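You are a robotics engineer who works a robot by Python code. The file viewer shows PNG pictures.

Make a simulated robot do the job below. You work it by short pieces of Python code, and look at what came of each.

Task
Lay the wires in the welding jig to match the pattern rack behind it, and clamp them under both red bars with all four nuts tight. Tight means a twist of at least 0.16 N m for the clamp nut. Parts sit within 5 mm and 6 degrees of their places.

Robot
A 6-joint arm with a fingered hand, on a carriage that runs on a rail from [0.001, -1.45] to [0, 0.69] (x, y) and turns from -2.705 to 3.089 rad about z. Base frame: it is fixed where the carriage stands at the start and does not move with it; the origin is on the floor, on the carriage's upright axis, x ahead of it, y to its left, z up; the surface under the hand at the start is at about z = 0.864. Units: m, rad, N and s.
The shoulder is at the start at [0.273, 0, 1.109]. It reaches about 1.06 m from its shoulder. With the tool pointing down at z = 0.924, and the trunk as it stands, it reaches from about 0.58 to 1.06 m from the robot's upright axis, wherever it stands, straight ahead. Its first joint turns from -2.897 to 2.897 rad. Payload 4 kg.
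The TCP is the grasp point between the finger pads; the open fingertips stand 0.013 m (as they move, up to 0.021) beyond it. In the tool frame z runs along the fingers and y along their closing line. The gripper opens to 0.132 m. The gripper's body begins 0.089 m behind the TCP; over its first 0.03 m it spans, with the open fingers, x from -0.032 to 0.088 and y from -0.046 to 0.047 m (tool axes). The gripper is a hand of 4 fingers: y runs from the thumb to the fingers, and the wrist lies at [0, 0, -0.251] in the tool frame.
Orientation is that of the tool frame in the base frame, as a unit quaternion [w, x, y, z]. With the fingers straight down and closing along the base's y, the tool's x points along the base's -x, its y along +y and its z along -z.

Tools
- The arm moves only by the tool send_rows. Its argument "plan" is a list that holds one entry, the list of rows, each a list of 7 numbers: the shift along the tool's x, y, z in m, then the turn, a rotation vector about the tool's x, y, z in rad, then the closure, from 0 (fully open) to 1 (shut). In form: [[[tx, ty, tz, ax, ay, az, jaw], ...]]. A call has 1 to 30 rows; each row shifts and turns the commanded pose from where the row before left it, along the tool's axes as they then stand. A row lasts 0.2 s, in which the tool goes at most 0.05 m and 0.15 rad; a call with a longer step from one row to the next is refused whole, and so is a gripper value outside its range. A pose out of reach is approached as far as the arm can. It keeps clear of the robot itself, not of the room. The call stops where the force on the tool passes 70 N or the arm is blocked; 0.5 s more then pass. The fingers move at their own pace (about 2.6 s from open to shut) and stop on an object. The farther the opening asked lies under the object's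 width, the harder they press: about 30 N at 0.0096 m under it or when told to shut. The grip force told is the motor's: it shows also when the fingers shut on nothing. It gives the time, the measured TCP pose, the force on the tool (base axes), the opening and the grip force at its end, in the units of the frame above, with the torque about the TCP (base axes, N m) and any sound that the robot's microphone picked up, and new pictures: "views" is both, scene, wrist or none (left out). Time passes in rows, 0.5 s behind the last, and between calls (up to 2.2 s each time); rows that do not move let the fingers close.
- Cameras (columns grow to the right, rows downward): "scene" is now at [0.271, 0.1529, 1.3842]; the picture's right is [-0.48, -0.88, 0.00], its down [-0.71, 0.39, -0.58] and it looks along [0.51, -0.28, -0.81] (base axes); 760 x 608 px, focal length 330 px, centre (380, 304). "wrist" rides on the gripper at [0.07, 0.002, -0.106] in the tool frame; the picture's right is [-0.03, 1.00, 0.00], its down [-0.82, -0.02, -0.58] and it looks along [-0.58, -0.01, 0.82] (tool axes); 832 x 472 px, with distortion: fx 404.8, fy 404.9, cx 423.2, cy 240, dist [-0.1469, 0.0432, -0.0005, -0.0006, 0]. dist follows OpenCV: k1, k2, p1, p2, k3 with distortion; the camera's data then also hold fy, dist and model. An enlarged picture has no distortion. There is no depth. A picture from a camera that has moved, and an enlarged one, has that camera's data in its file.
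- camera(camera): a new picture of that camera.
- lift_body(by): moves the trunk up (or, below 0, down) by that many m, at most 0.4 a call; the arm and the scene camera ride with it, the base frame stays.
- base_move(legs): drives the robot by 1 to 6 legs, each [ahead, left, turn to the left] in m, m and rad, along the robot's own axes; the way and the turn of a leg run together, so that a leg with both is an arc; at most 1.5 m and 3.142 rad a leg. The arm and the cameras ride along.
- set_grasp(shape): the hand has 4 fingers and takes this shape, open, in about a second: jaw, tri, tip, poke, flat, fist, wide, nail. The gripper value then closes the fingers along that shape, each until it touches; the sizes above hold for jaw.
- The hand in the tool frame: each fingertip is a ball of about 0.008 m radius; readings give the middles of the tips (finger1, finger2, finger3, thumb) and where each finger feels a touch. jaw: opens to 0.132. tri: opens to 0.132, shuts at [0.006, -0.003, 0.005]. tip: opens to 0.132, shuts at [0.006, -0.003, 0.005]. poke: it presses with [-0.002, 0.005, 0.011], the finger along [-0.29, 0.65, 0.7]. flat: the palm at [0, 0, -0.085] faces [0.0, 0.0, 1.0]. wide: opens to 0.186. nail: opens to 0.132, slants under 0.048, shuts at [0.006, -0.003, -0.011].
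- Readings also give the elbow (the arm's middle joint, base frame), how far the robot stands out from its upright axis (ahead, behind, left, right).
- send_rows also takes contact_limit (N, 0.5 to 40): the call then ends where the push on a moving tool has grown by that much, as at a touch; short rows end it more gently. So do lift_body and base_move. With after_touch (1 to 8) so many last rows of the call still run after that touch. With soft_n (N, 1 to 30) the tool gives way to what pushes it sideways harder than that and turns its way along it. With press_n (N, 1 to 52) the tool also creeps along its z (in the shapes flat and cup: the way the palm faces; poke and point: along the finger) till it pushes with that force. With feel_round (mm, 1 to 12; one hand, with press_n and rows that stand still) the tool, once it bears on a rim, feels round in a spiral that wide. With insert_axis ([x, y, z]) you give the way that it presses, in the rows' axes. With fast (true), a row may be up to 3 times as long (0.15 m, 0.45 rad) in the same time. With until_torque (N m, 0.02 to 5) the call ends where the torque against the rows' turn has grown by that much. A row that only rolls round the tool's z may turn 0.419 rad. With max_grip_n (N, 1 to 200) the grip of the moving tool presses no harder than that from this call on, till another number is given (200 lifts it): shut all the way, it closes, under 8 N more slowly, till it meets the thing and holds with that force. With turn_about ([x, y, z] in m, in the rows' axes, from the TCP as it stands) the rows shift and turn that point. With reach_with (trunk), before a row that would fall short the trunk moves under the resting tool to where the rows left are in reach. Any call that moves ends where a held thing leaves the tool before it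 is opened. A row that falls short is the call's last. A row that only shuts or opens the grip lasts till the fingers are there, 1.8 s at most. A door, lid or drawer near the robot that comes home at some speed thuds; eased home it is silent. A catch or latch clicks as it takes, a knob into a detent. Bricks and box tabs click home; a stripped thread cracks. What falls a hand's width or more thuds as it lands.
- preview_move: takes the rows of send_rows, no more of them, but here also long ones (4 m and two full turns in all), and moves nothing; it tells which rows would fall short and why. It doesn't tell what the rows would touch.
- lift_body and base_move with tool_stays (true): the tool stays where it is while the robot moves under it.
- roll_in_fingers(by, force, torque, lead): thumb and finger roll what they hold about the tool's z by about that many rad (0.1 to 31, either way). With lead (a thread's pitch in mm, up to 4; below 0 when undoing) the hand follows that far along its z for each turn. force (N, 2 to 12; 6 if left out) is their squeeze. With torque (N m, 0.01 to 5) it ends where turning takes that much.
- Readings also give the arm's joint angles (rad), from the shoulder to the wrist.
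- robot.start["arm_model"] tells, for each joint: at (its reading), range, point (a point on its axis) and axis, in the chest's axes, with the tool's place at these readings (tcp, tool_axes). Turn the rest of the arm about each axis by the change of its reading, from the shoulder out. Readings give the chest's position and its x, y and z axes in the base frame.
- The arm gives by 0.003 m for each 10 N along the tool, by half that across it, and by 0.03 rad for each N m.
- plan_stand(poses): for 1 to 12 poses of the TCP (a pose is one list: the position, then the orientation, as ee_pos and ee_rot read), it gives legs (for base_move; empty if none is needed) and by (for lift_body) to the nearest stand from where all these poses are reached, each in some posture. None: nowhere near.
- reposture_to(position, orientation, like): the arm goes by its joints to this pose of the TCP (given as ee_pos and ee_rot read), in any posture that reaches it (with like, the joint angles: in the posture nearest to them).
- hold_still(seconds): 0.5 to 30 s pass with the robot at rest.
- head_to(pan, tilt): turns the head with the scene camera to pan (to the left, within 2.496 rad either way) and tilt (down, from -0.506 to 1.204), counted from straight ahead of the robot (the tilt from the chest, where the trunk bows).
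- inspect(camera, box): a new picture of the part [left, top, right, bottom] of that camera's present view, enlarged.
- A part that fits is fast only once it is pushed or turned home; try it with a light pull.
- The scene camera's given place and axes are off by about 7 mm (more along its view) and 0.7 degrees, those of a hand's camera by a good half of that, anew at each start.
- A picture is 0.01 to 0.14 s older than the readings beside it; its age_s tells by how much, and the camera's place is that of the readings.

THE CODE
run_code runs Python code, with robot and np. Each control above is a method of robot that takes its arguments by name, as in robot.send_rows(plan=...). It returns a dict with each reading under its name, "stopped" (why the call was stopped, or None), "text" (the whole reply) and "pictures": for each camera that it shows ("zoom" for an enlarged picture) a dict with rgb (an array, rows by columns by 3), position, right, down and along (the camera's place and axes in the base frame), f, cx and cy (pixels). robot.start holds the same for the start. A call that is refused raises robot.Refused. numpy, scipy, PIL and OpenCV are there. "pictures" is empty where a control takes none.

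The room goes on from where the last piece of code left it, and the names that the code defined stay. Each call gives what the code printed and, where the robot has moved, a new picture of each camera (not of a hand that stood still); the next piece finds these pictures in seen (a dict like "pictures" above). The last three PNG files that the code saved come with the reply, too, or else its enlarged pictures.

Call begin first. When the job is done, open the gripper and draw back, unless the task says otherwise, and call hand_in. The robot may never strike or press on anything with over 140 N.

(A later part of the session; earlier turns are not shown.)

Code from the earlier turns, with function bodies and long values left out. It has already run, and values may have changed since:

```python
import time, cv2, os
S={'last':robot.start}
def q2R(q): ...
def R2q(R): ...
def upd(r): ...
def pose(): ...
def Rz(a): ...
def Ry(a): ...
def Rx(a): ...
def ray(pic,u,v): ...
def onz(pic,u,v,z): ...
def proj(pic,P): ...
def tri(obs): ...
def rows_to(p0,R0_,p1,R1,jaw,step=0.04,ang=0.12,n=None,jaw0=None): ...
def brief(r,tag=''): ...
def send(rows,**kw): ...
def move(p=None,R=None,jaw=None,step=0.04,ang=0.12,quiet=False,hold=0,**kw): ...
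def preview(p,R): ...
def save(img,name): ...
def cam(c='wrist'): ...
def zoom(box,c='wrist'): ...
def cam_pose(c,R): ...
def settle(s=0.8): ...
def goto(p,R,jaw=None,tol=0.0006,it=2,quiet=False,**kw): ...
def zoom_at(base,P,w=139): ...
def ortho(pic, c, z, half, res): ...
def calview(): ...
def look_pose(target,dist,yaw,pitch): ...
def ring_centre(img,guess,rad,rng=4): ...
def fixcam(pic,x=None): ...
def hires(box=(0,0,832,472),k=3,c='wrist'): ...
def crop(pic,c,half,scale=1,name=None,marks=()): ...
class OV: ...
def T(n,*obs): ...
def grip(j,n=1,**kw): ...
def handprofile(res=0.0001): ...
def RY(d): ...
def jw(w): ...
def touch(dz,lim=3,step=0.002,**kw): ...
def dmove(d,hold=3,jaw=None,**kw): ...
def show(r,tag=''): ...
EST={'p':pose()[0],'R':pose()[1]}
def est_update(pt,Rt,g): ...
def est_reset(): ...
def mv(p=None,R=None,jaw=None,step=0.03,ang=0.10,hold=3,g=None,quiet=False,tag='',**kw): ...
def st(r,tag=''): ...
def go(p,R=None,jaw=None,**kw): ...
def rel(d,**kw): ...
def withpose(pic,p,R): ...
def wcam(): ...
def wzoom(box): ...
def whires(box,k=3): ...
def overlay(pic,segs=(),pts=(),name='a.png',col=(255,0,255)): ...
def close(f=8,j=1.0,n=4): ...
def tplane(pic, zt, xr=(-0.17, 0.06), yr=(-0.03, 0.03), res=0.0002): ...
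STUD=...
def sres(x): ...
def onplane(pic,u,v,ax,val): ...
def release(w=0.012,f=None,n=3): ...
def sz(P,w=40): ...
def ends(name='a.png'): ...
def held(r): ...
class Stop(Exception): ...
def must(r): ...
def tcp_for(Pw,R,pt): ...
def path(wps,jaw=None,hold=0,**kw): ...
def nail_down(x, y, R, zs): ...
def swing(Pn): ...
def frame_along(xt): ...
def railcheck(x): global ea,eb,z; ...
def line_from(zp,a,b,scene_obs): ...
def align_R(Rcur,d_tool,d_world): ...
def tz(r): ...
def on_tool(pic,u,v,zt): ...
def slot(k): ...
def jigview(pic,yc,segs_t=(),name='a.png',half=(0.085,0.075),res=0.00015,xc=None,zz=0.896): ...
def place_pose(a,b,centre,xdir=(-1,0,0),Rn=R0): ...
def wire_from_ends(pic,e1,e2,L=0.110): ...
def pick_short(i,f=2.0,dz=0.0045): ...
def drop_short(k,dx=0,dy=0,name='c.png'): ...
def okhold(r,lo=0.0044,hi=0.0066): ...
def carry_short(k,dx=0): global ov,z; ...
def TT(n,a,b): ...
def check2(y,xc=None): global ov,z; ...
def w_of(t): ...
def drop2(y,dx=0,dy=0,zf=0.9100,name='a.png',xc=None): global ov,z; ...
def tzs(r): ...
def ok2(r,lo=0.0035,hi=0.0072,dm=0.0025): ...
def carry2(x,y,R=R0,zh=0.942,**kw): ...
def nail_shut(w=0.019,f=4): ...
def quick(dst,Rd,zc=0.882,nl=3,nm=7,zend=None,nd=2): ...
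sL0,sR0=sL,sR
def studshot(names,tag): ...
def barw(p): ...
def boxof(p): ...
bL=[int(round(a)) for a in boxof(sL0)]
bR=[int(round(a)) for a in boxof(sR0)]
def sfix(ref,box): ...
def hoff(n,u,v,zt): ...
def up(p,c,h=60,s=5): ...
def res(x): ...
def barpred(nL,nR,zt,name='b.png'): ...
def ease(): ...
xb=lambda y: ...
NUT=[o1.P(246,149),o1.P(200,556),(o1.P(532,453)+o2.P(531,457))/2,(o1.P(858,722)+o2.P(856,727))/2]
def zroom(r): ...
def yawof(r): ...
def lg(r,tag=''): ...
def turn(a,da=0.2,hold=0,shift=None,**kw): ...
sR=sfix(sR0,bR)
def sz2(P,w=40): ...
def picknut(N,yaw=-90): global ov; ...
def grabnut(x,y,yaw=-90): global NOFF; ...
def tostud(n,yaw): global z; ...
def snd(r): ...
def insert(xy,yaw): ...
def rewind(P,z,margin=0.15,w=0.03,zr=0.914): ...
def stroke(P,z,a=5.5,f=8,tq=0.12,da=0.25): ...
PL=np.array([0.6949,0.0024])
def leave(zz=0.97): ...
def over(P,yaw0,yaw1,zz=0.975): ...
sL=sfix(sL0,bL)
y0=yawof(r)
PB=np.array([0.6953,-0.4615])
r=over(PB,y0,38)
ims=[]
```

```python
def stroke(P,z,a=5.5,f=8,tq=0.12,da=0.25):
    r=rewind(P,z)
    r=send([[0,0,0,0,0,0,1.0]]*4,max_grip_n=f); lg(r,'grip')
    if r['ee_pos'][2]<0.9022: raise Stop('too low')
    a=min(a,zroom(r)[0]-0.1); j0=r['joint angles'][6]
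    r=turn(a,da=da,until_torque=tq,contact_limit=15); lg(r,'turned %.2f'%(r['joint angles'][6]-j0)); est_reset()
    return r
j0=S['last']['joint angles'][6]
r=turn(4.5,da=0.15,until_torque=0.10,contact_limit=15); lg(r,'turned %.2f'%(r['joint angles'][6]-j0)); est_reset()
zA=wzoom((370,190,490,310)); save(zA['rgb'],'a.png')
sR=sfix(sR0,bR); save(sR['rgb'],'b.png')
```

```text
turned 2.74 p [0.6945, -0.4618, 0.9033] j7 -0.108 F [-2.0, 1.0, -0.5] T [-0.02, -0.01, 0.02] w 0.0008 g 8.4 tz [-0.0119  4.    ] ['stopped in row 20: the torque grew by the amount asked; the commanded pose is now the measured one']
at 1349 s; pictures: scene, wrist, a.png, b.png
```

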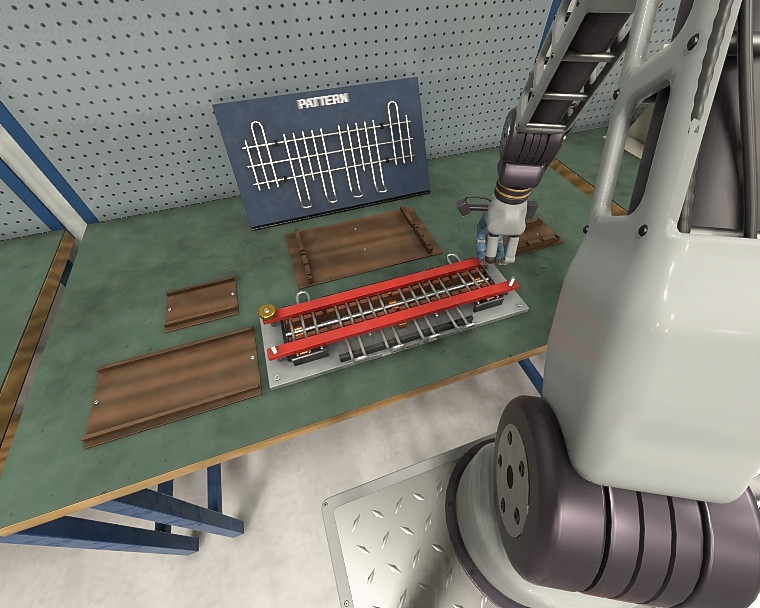

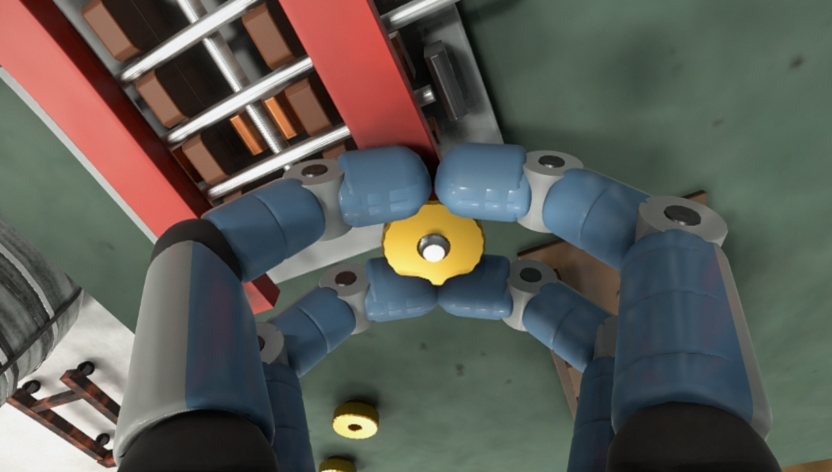

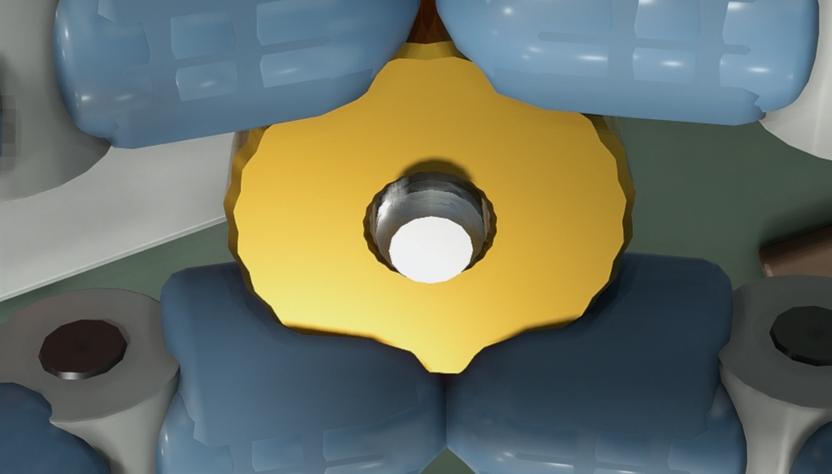

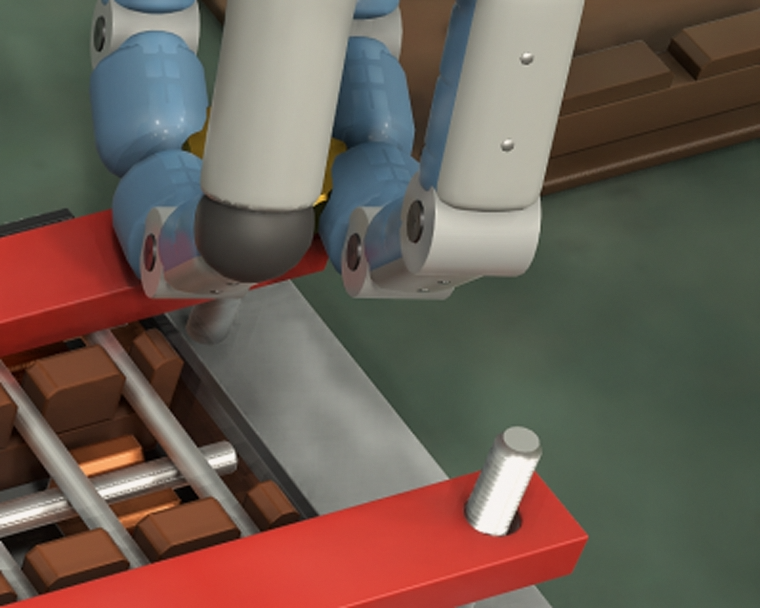

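```python
def tighten(target=0.26,step=0.04,nmax=25,f=12):
    j00=S['last']['joint angles'][6]; log=[]
    for i in range(nmax):
        if zroom(S['last'])[0]<0.12: print('range end'); break
        r=send([[0,0,0,0,0,step,1.0]],max_grip_n=f,until_torque=0.3)
        Tz=r['wrist_torque'][2]; log.append((round(r['joint angles'][6]-j00,2),Tz))
        if snd(r): print(snd(r))
        if r['stopped'] or (len(log)>1 and (log[-1][1]+log[-2][1])/2>=target) or Tz>target+0.07: break
    print(log); lg(r); est_reset(); return r
r=tighten()
zB=wzoom((370,190,490,310)); save(np.hstack([zA['rgb'],zB['rgb']]),'a.png')
```

```text
[(0.04, 0.12), (0.07, 0.16), (0.11, 0.25), (0.15, 0.24), (0.18, 0.26), (0.23, 0.29)]
 p [0.6946, -0.4618, 0.9031] j7 0.12 F [-1.7, -2.8, -0.1] T [0.0, 0.01, 0.29] w 0.0 g 11.9 tz [-0.0115  4.    ]
at 1353 s; pictures: scene, wrist, a.png
```

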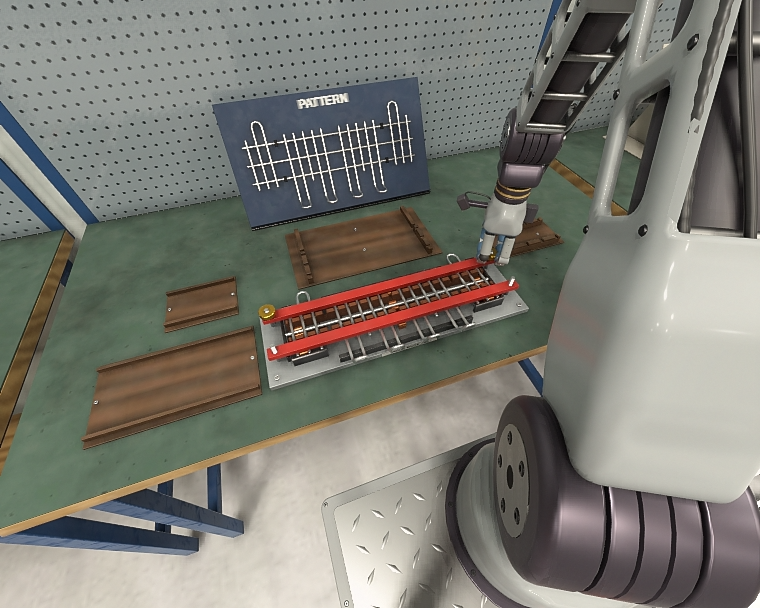

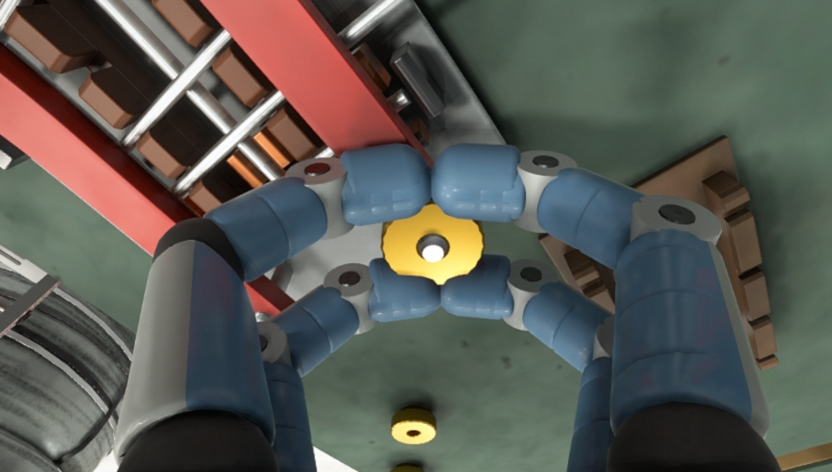

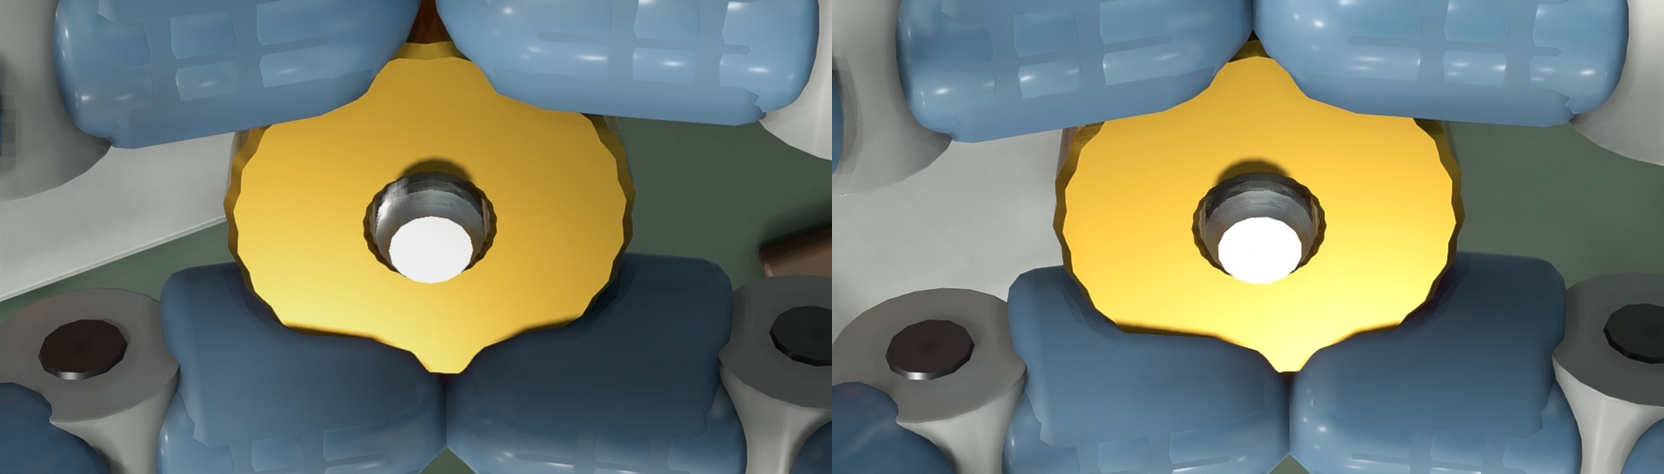

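```python
print([settle(0.5)['wrist_torque'][2] for i in range(4)])
def regrip(P,yaw0,yaw1,z=0.9045,f=12):
    r=over(P,yaw0,yaw1)
    r=must(mv([P[0],P[1],z],RY(yaw1),step=0.003,hold=2,g=0,quiet=True,contact_limit=5))
    b=[settle(0.5)['wrist_torque'][2] for i in range(3)]; print('baseline',b)
    r=send([[0,0,0,0,0,0,1.0]]*5,max_grip_n=f); lg(r,'grip')
    if r['ee_pos'][2]<0.9018: raise Stop('too low')
    return r
r=leave(0.975); y0=yawof(r); print(y0)
r=regrip(PL,y0,-40)
r=tighten()
print([settle(0.5)['wrist_torque'][2] for i in range(4)])
```

```text
[0.29, 0.29, 0.28, 0.28]
-125.07535793184147
baseline [0.02, 0.01, -0.05]
grip p [0.6931, 0.0015, 0.9051] j7 -0.351 F [-0.21, 0.88, -0.04] T [-0.1, 0.09, -0.07] w 0.0031 g 12.4 tz [-0.0086  4.    ] 
[(0.03, 0.1), (0.07, 0.27), (0.11, 0.31)]
 p [0.6929, 0.0012, 0.9049] j7 -0.243 F [-1.1, -2.8, -0.7] T [-0.09, -0.01, 0.31] w 0.0009 g 12.2 tz [-0.0074  4.    ] 
[0.25, 0.28, 0.3, 0.33]
at 1377 s; pictures: scene, wrist
```

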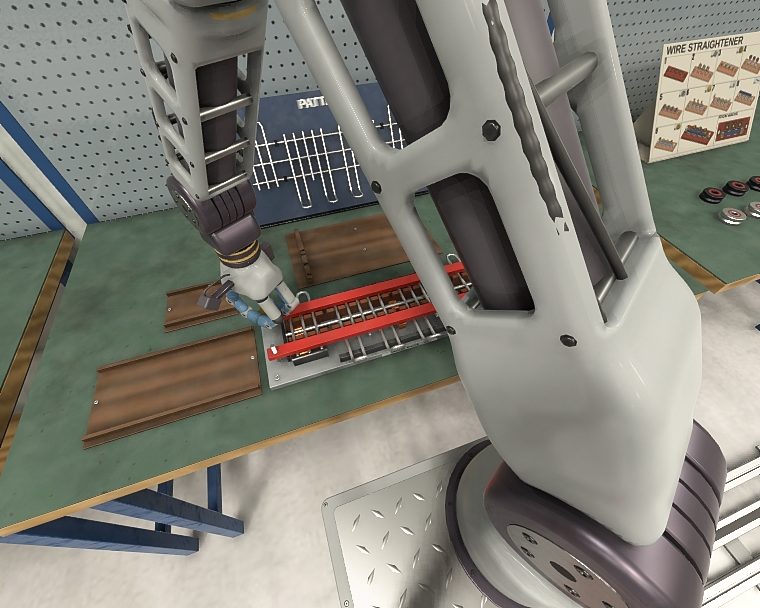

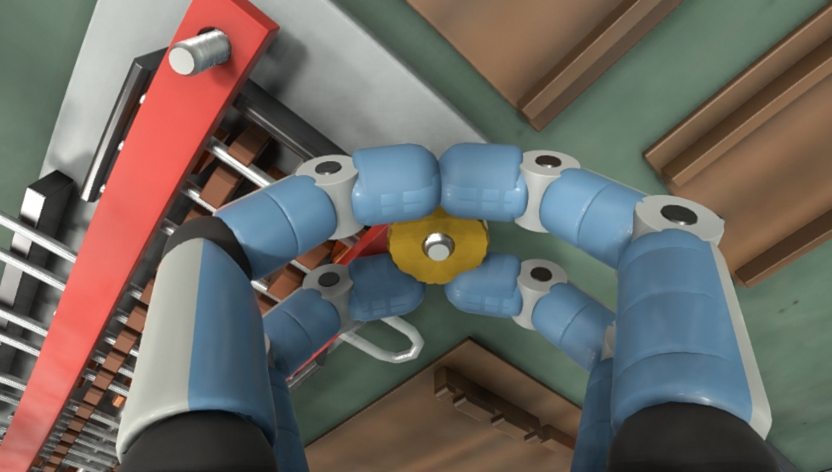

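```python
rewind.__defaults__=(0.15,0.028,0.921)
r=leave(0.975); y0=yawof(r); print(y0)
must(mv([0.66,-0.35,0.985],RY(-90),step=0.035,ang=0.12,hold=0,quiet=True))
must(mv([0.60,-0.58,0.985],RY(-90),step=0.035,ang=0.12,hold=0,quiet=True))
r=picknut(NUT[2])
```

```text
-46.41239519951304
at 1389 s; pictures: scene, wrist, a.png
```

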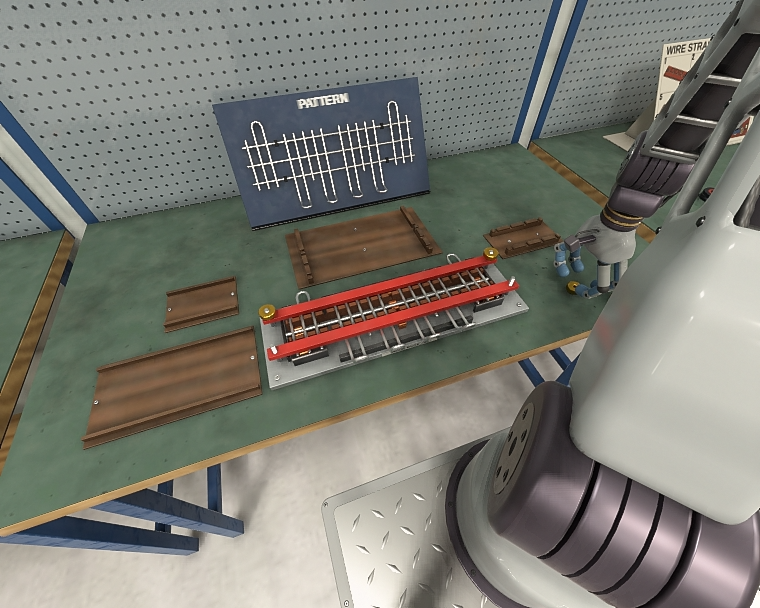

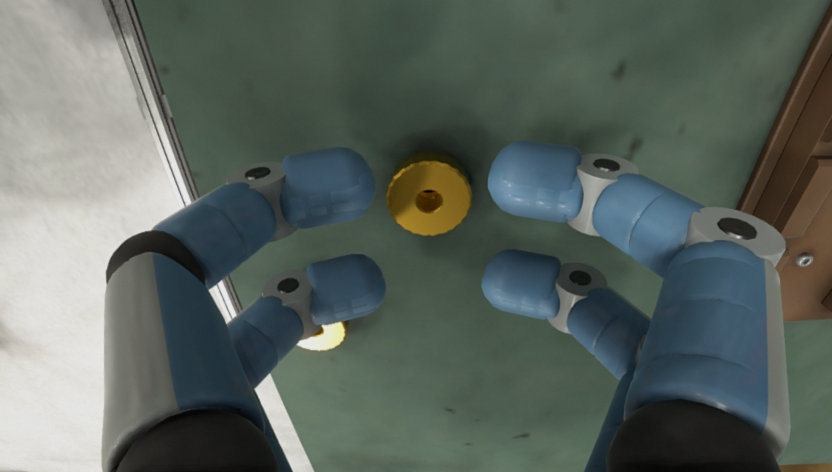

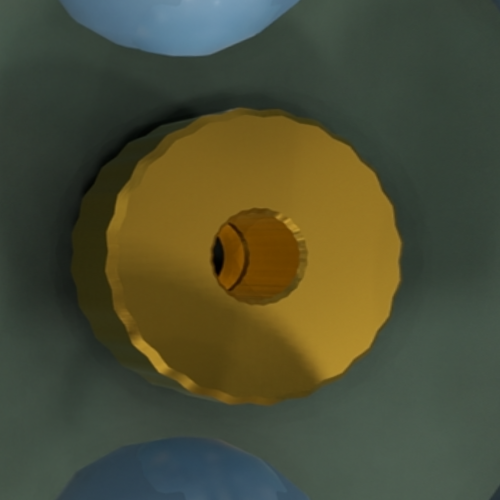

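```python
r=grabnut(NUT[2][0],NUT[2][1]-0.0012)
r=tostud('FR',34)
```

```text
grip p [0.5834, -0.6047, 0.8596] j7 -0.855 F [0.18, 0.04, 0.79] T [-0.01, -0.02, -0.01] w 0.0014 g 8.3 tz [-0.0112  4.    ] 
[[0.0178, 0.0092, -0.0115], [-0.0179, 0.0056, -0.0108], [-0.0183, -0.0091, -0.0122], [0.0192, -0.0083, -0.0105]] [[0.014, 0.0054, -0.0109], [-0.014, 0.0041, -0.0109], [-0.0136, -0.0069, -0.012], [0.014, -0.006, -0.0108]]
lift p [0.5859, -0.6052, 0.8999] j7 -0.857 F [0.2, 0.7, -0.4] T [0.0, 0.0, -0.01] w 0.0014 g 7.8 tz [-0.0117  4.    ] 
hover p [0.6157, -0.4618, 0.9644] j7 -2.74 F [-0.14, 0.04, -0.76] T [0.0, -0.03, 0.03] w 0.0016 g 7.5 tz [-0.0116  4.    ]
at 1403 s; pictures: scene, wrist, a.png
```

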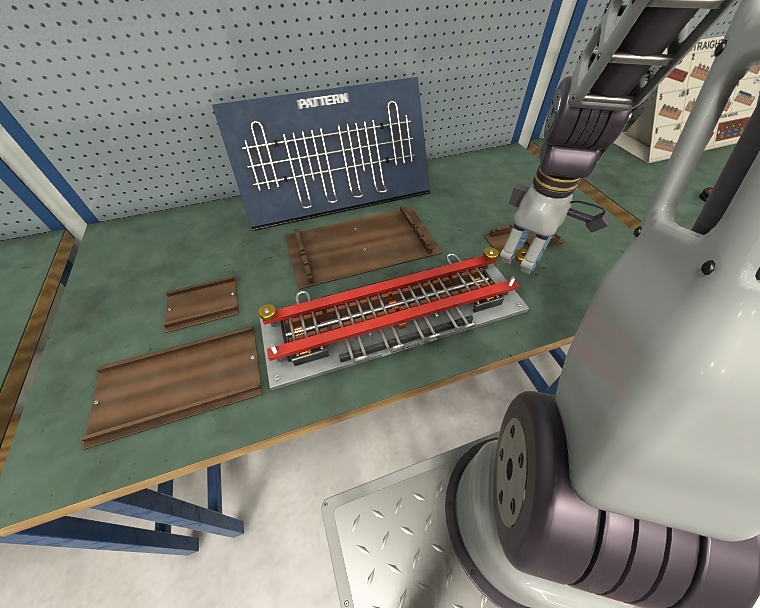

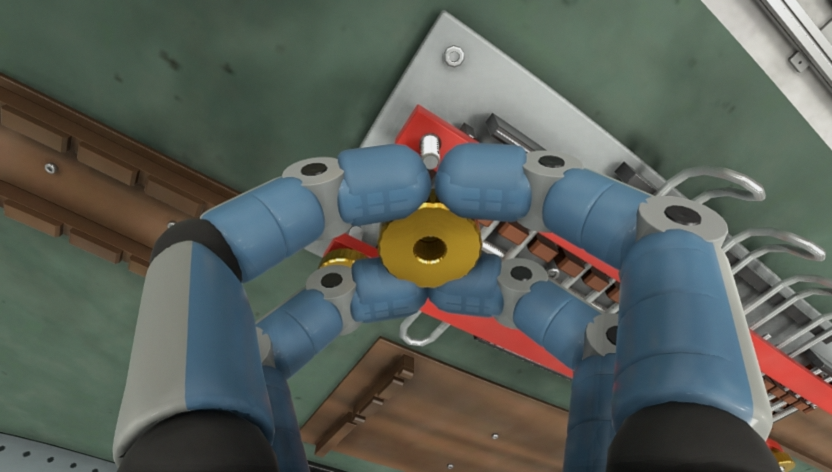

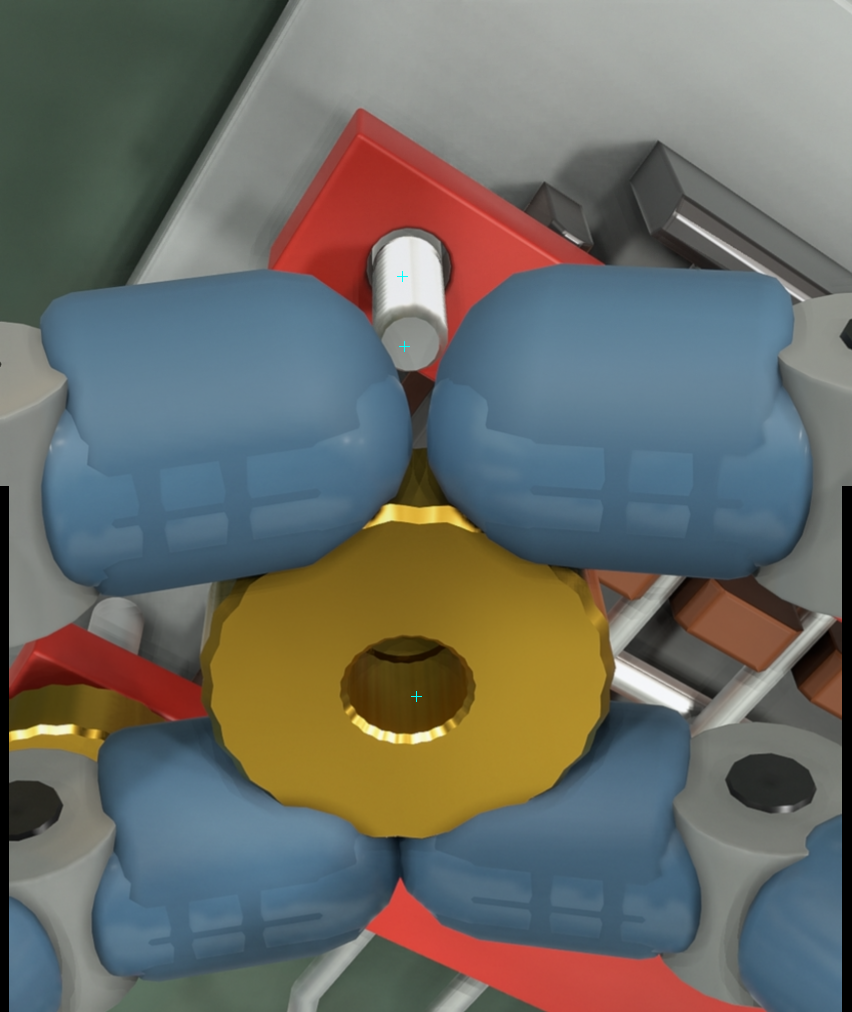

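```python
xy,ok=insert(STUD['FR'][:2]+0.001*RY(34)[:2,1],34); print(xy,ok)
z=whires((330,130,530,330),3); save(z['rgb'],'a.png')
```

```text
est [ 0.6139 -0.4605  0.9071] rpy [-0.  -0.1 34. ] rd [0.6139, -0.4605, 0.9071] F [0.5, 0.3, 0.9] T [-0.03, -0.03, 0.02] w 0.0018 g 8.0 {'touch': [[0.0137, 0.0063, -0.0126], [-0.014, 0.0025, -0.0114], [-0.0139, -0.0069, -0.0126], [0.013, -0.0064, -0.0118]]} stopped in row 24: the force on the tool changed by as much as was asked; the commanded pose now lies on the row's line, as far along as the tool got
in 13.6 mm p [0.6139, -0.4605, 0.9071] j7 -2.731 F [0.68, 0.84, 0.11] T [0.02, -0.03, 0.0] w 0.0018 g 8.4 tz [-0.0116  4.    ] 
[ 0.6146 -0.461 ] True
at 1412 s; pictures: scene, wrist, a.png
```

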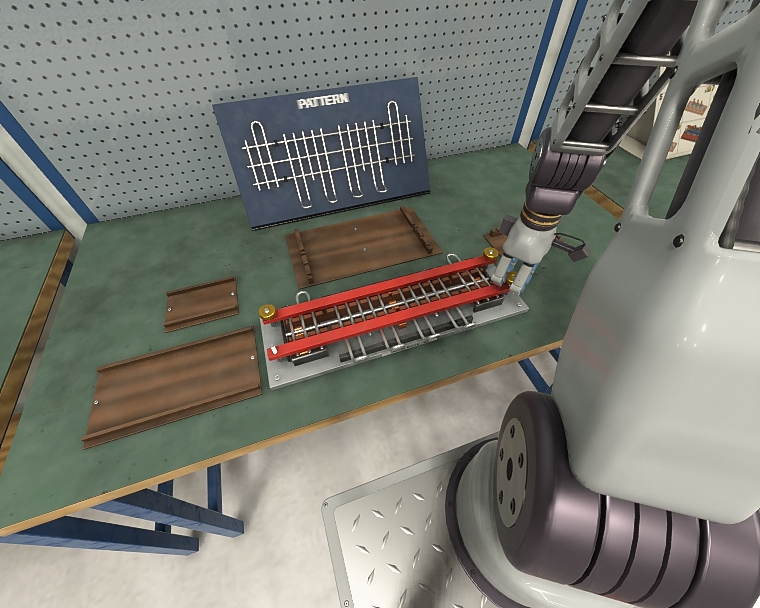

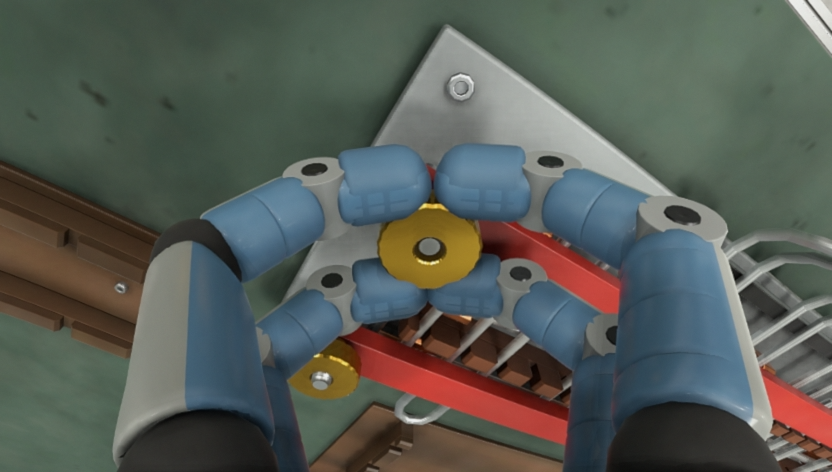

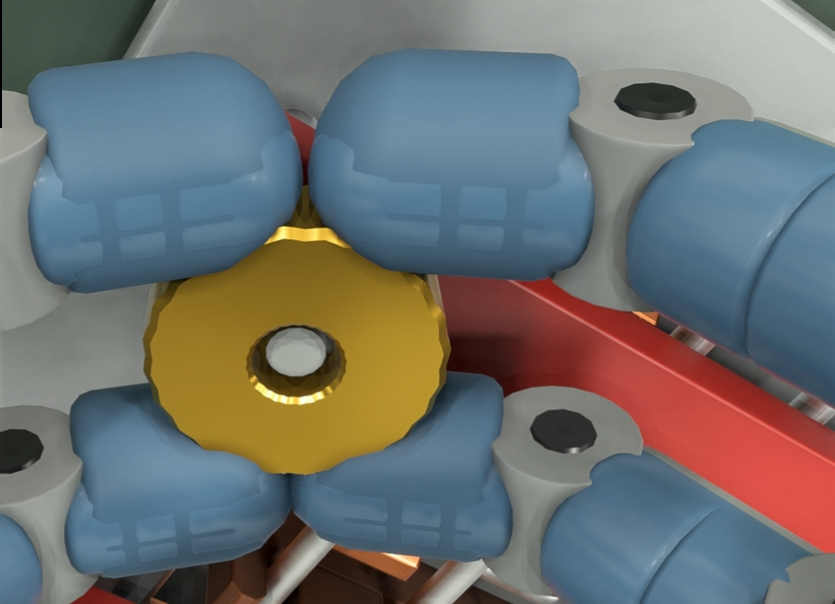

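```python
def rundown(P,zs=(0.9068,0.9058,0.9050)):
    ims=[]
    r=turn(0.7,press_n=2.5,until_torque=0.15); lg(r)
    for i in range(3):
        if r['stopped']: return r
        if r['ee_pos'][2]<0.9035: r=turn(1.6,until_torque=0.15,contact_limit=15)
        else: r=turn(1.6,press_n=2,until_torque=0.15)
        lg(r)
    ims.append(wzoom((380,200,480,300))['rgb'])
    for zz in zs:
        if r['stopped']: break
        r=stroke(P,zz,tq=0.10)
        ims.append(wzoom((380,200,480,300))['rgb'])
    save(np.hstack([cv2.resize(i,(416,236)) for i in ims]),'a.png')
    return r
PFR=np.array([0.6148,-0.4614])
r=rundown(PFR)
```

```text
p [0.6149, -0.4619, 0.9057] j7 -2.026 F [5.1, 2.0, 0.4] T [-0.04, 0.05, 0.04] w 0.0018 g 8.3 tz [-0.0118  4.    ] 
 p [0.6165, -0.4629, 0.9057] j7 -0.419 F [4.6, -1.2, 1.7] T [0.03, 0.03, 0.03] w 0.0017 g 7.6 tz [-0.0118  4.    ] 
 p [0.6145, -0.4626, 0.9068] j7 1.176 F [-1.7, -3.8, 2.6] T [0.08, 0.0, 0.05] w 0.0014 g 7.5 tz [-0.0122  4.    ] 
 p [0.6148, -0.461, 0.905] j7 2.763 F [-0.7, -1.9, 0.1] T [0.05, 0.02, 0.01] w 0.0014 g 7.4 tz [-0.0123  4.    ] 
grip p [0.6144, -0.4616, 0.9088] j7 -2.845 F [0.62, 0.51, 0.12] T [-0.02, -0.08, 0.04] w 0.0044 g 5.3 tz [-0.0089  4.    ] 
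turned 5.50 p [0.6135, -0.4638, 0.9082] j7 2.656 F [-1.2, -3.7, 0.1] T [0.09, -0.05, 0.05] w 0.0017 g 8.7 tz [-0.0086  4.    ] 
grip p [0.6136, -0.4606, 0.9046] j7 -2.78 F [-0.13, -0.29, -0.02] T [-0.01, -0.01, 0.0] w 0.0031 g 5.4 tz [-0.0115  4.    ] 
turned 5.49 p [0.6148, -0.4629, 0.905] j7 2.714 F [-2.7, -4.9, 0.7] T [0.08, 0.01, 0.02] w 0.0021 g 8.6 tz [-0.0123  4.    ] 
grip p [0.6147, -0.4595, 0.9027] j7 -2.882 F [0.11, -0.25, 0.0] T [-0.01, 0.04, 0.02] w 0.0041 g 5.9 tz [-0.0111  4.    ] 
turned 5.49 p [0.6156, -0.4607, 0.9032] j7 2.608 F [0.3, -4.8, -0.5] T [0.05, 0.0, 0.03] w 0.0006 g 8.3 tz [-0.0109  4.    ]
at 1466 s; pictures: scene, wrist, a.png
```

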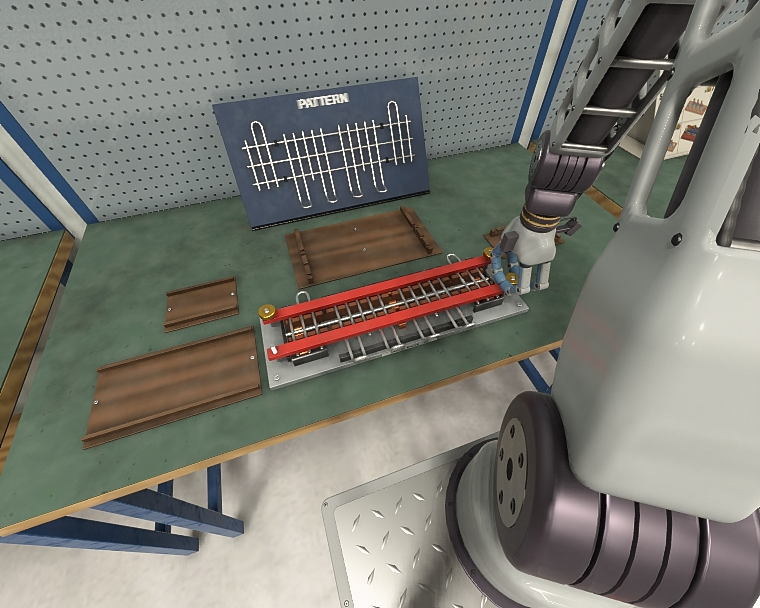

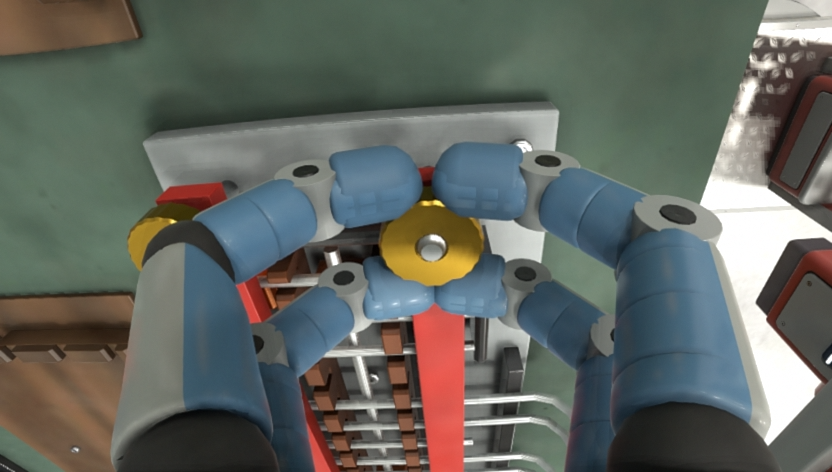

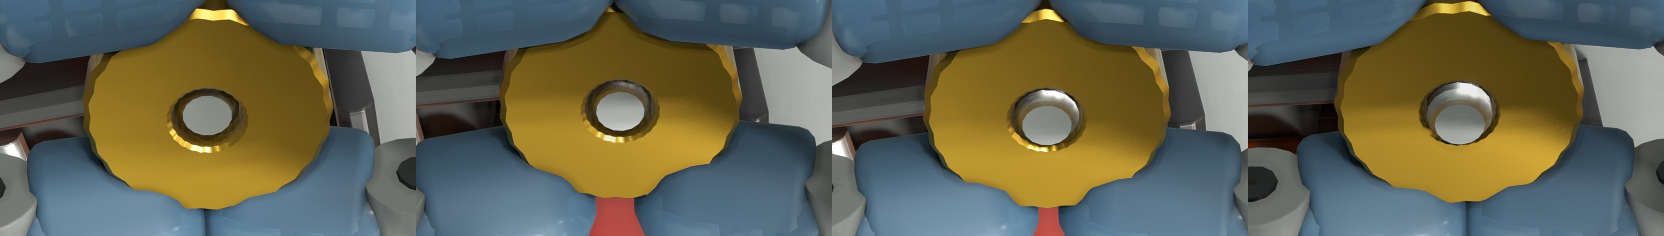

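```python
r=leave(0.975); y0=yawof(r); print(y0,zroom(r))
must(mv([0.59,-0.55,0.985],RY(-180),step=0.03,ang=0.14,hold=0,quiet=True))
must(mv([0.55,-0.64,0.985],RY(-90),step=0.03,ang=0.14,hold=0,quiet=True))
r=picknut(NUT[3])
```

```text
88.05515252174267 [0.349, -5.585]
at 1479 s; pictures: scene, wrist, a.png
```

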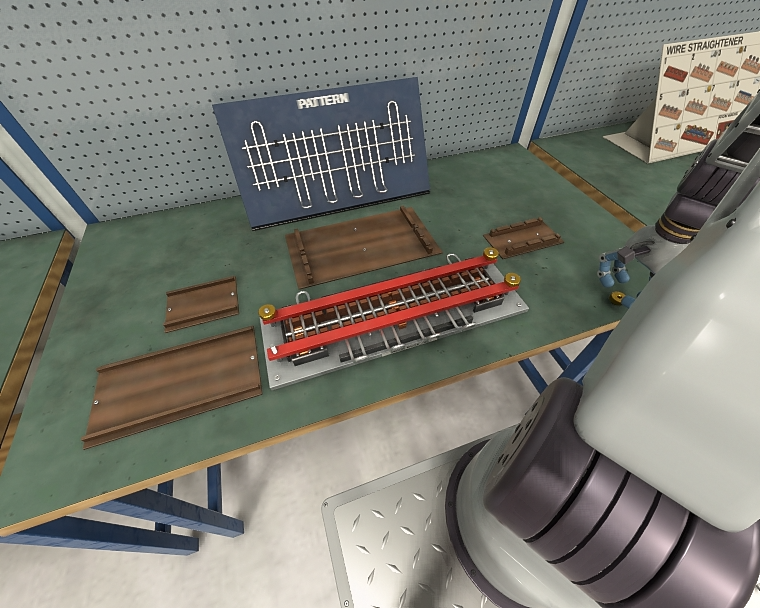

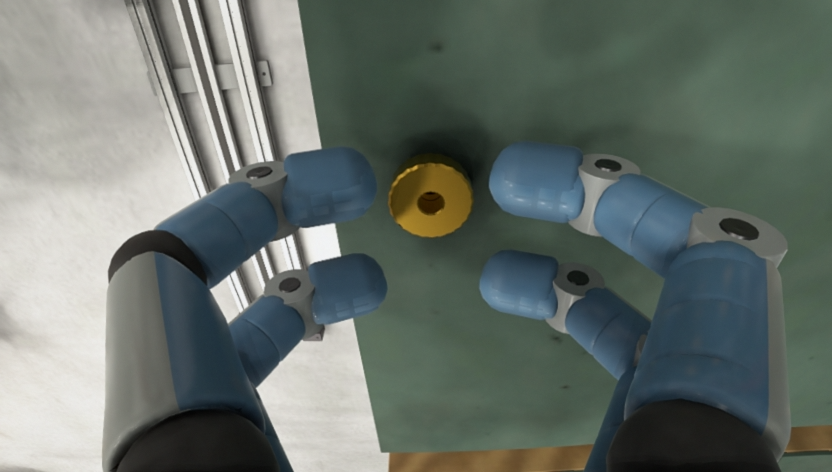

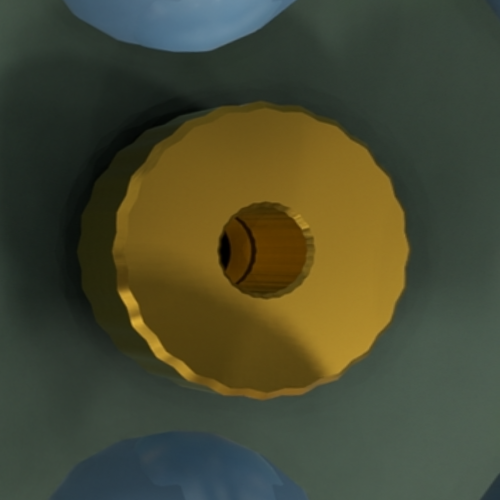

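```python
r=grabnut(NUT[3][0]+0.0004,NUT[3][1]-0.0019)
r=tostud('FL',103)
```

```text
grip p [0.5314, -0.6688, 0.8609] j7 -1.023 F [-0.36, -0.04, 0.39] T [0.02, -0.01, -0.01] w 0.0028 g 7.9 tz [-0.0085  4.    ] 
[[0.0177, 0.0091, -0.0112], [-0.0172, 0.0071, -0.0113], [-0.0177, -0.0071, -0.0114], [0.0183, -0.0118, -0.0112]] [[0.0143, 0.0057, -0.0102], [-0.0144, 0.0034, -0.0069], [-0.0142, -0.004, -0.0109], [0.0136, -0.0073, -0.006]]
lift p [0.5313, -0.6696, 0.9012] j7 -1.025 F [-0.2, 0.2, -0.9] T [0.01, -0.02, 0.01] w 0.0025 g 8.3 tz [-0.0089  4.    ] 
hover p [0.6159, 0.0016, 0.9644] j7 -2.756 F [-0.23, -0.21, -1.04] T [0.03, 0.01, -0.04] w 0.0021 g 7.7 tz [-0.0091  4.    ]
at 1495 s; pictures: scene, wrist, a.png
```

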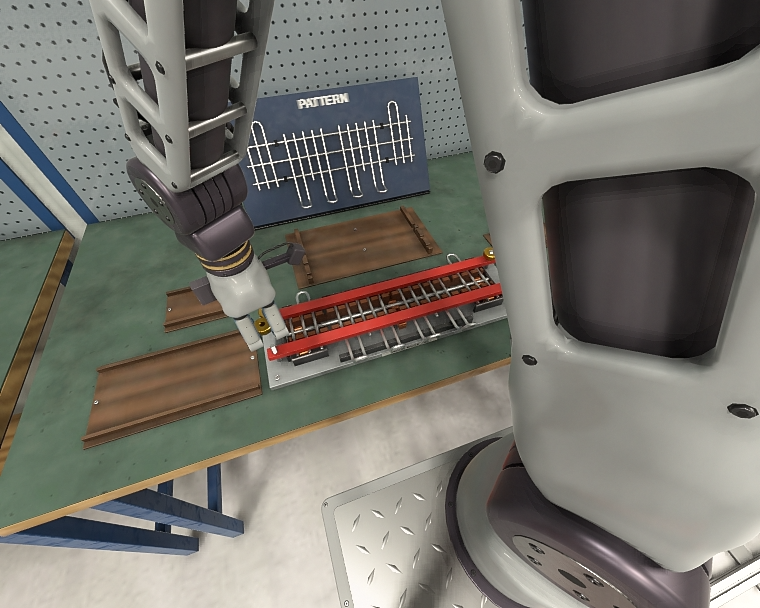

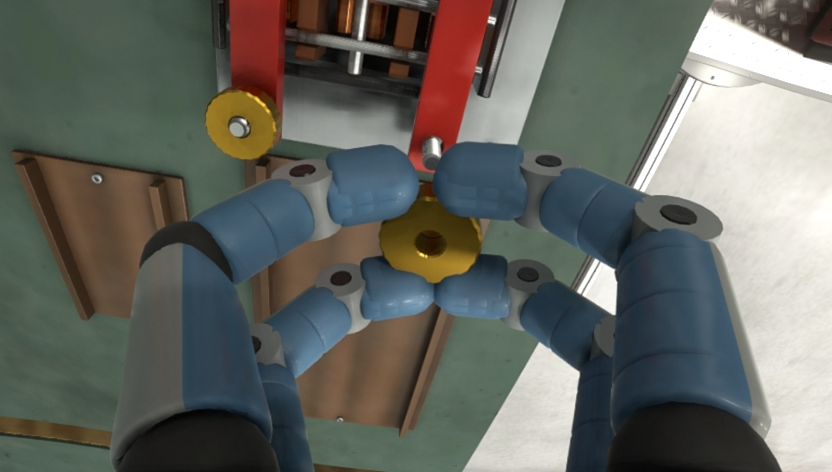

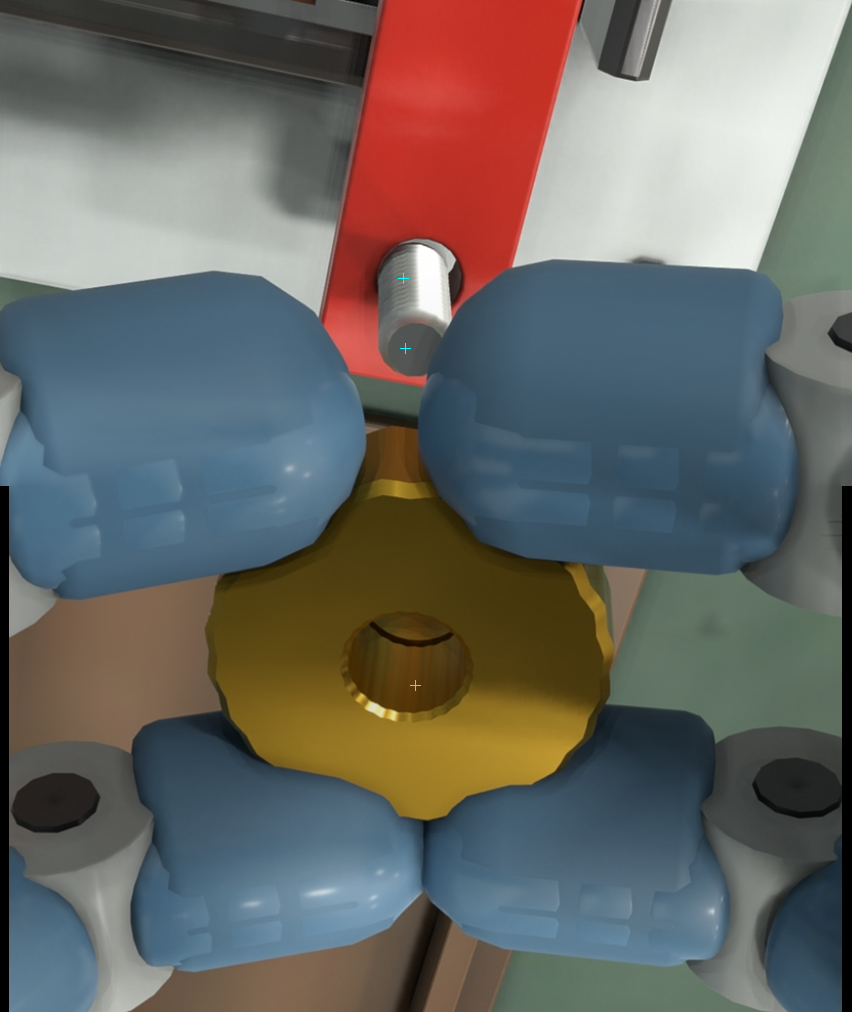

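```python
x,y=0.64,0.13
must(mv([x,y,0.965],RY(10),step=0.03,ang=0.12,hold=0,quiet=True))
must(go([x,y,0.872],RY(10),step=0.015,quiet=True))
r=mv([x,y,0.860],RY(10),step=0.001,contact_limit=2.5,hold=1)
r=send([[0,0,0,0,0,0,jw(0.03)]]*4); est_reset()
r=must(go([x,y,0.893],RY(10),step=0.008,quiet=True))
z=whires((330,100,530,300),3); ov=OV(z,[x,y],0.8787,(0.025,0.025),0.0001,'a.png')
```

```text
est [0.6407 0.1299 0.8642] rpy [-0.2  0.1 10. ] rd [0.6407, 0.1299, 0.8642] F [0.4, 0.0, 0.3] T [-0.02, 0.01, 0.02] w 0.0021 g 8.2 {'touch': [[0.0141, 0.0068, -0.0106], [-0.0138, 0.0041, -0.011], [-0.0137, -0.0047, -0.0107], [0.0148, -0.008, -0.011]]} stopped in row 11: the force on the tool changed by as much as was asked; the commanded pose now lies on the row's line, as far along as the tool got
at 1508 s; pictures: scene, wrist, a.png
```

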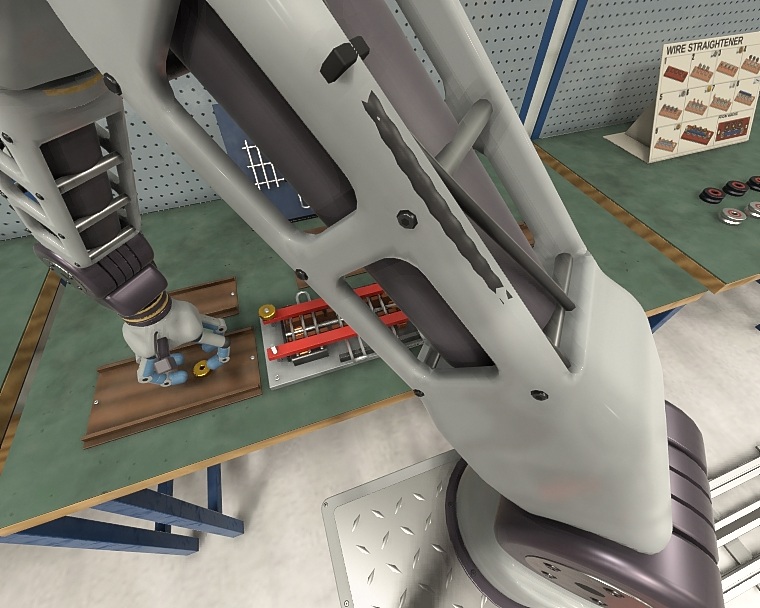

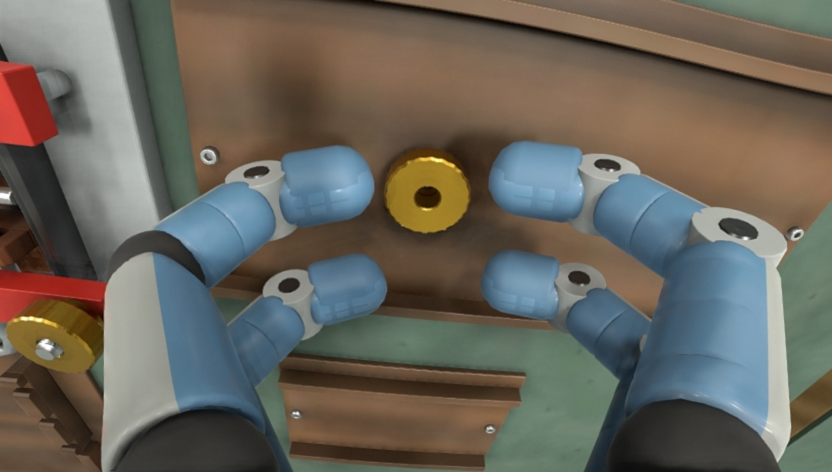

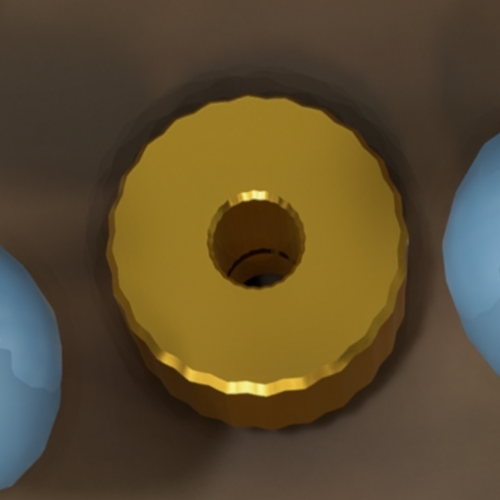

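```python
x,y=0.6408,0.1298
r=must(mv([x,y,0.871],RY(10),step=0.006,contact_limit=3,g=0.1,hold=0,quiet=True))
r=mv([x,y,0.8622],RY(10),step=0.002,contact_limit=3,g=0.1,hold=2,quiet=True)
r=send([[0,0,0,0,0,0,1.0]]*5,max_grip_n=8); lg(r,'grip'); print(r['touch'])
NOFF=0.8637-r['ee_pos'][2]
r=must(mv([x,y,0.90],RY(10),step=0.008,hold=0,quiet=True)); lg(r,'lift')
r=must(mv([x,y,0.97],RY(10),step=0.018,hold=0,quiet=True))
P=STUD['FL']
must(mv([P[0],P[1],0.975],RY(103),step=0.03,ang=0.12,hold=0,quiet=True))
r=go([P[0],P[1],0.965],RY(103),step=0.01,quiet=True); lg(r,'hover')
z=whires((330,80,530,330),4); save(overlay(z,pts=[P,P-[0,0,0.0188],EST['p']+[0,0,NOFF+0.016]],name=None),'a.png')
```

```text
grip p [0.6396, 0.1294, 0.8619] j7 -0.955 F [-0.03, 0.01, 0.43] T [0.06, -0.02, 0.01] w 0.0019 g 8.2 tz [-0.0113  4.    ] 
[[0.0144, 0.0056, -0.012], [-0.0138, 0.0023, -0.011], [-0.0141, -0.0073, -0.0121], [0.0143, -0.007, -0.0103]]
lift p [0.6404, 0.1287, 0.9] j7 -0.955 F [0.2, -0.7, 0.4] T [0.02, -0.01, -0.03] w 0.0016 g 7.8 tz [-0.0113  4.    ] 
hover p [0.6141, 0.0014, 0.9649] j7 -2.756 F [-0.14, 0.14, -0.83] T [-0.04, 0.0, 0.01] w 0.0016 g 8.4 tz [-0.0114  4.    ]
at 1521 s; pictures: scene, wrist, a.png
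```

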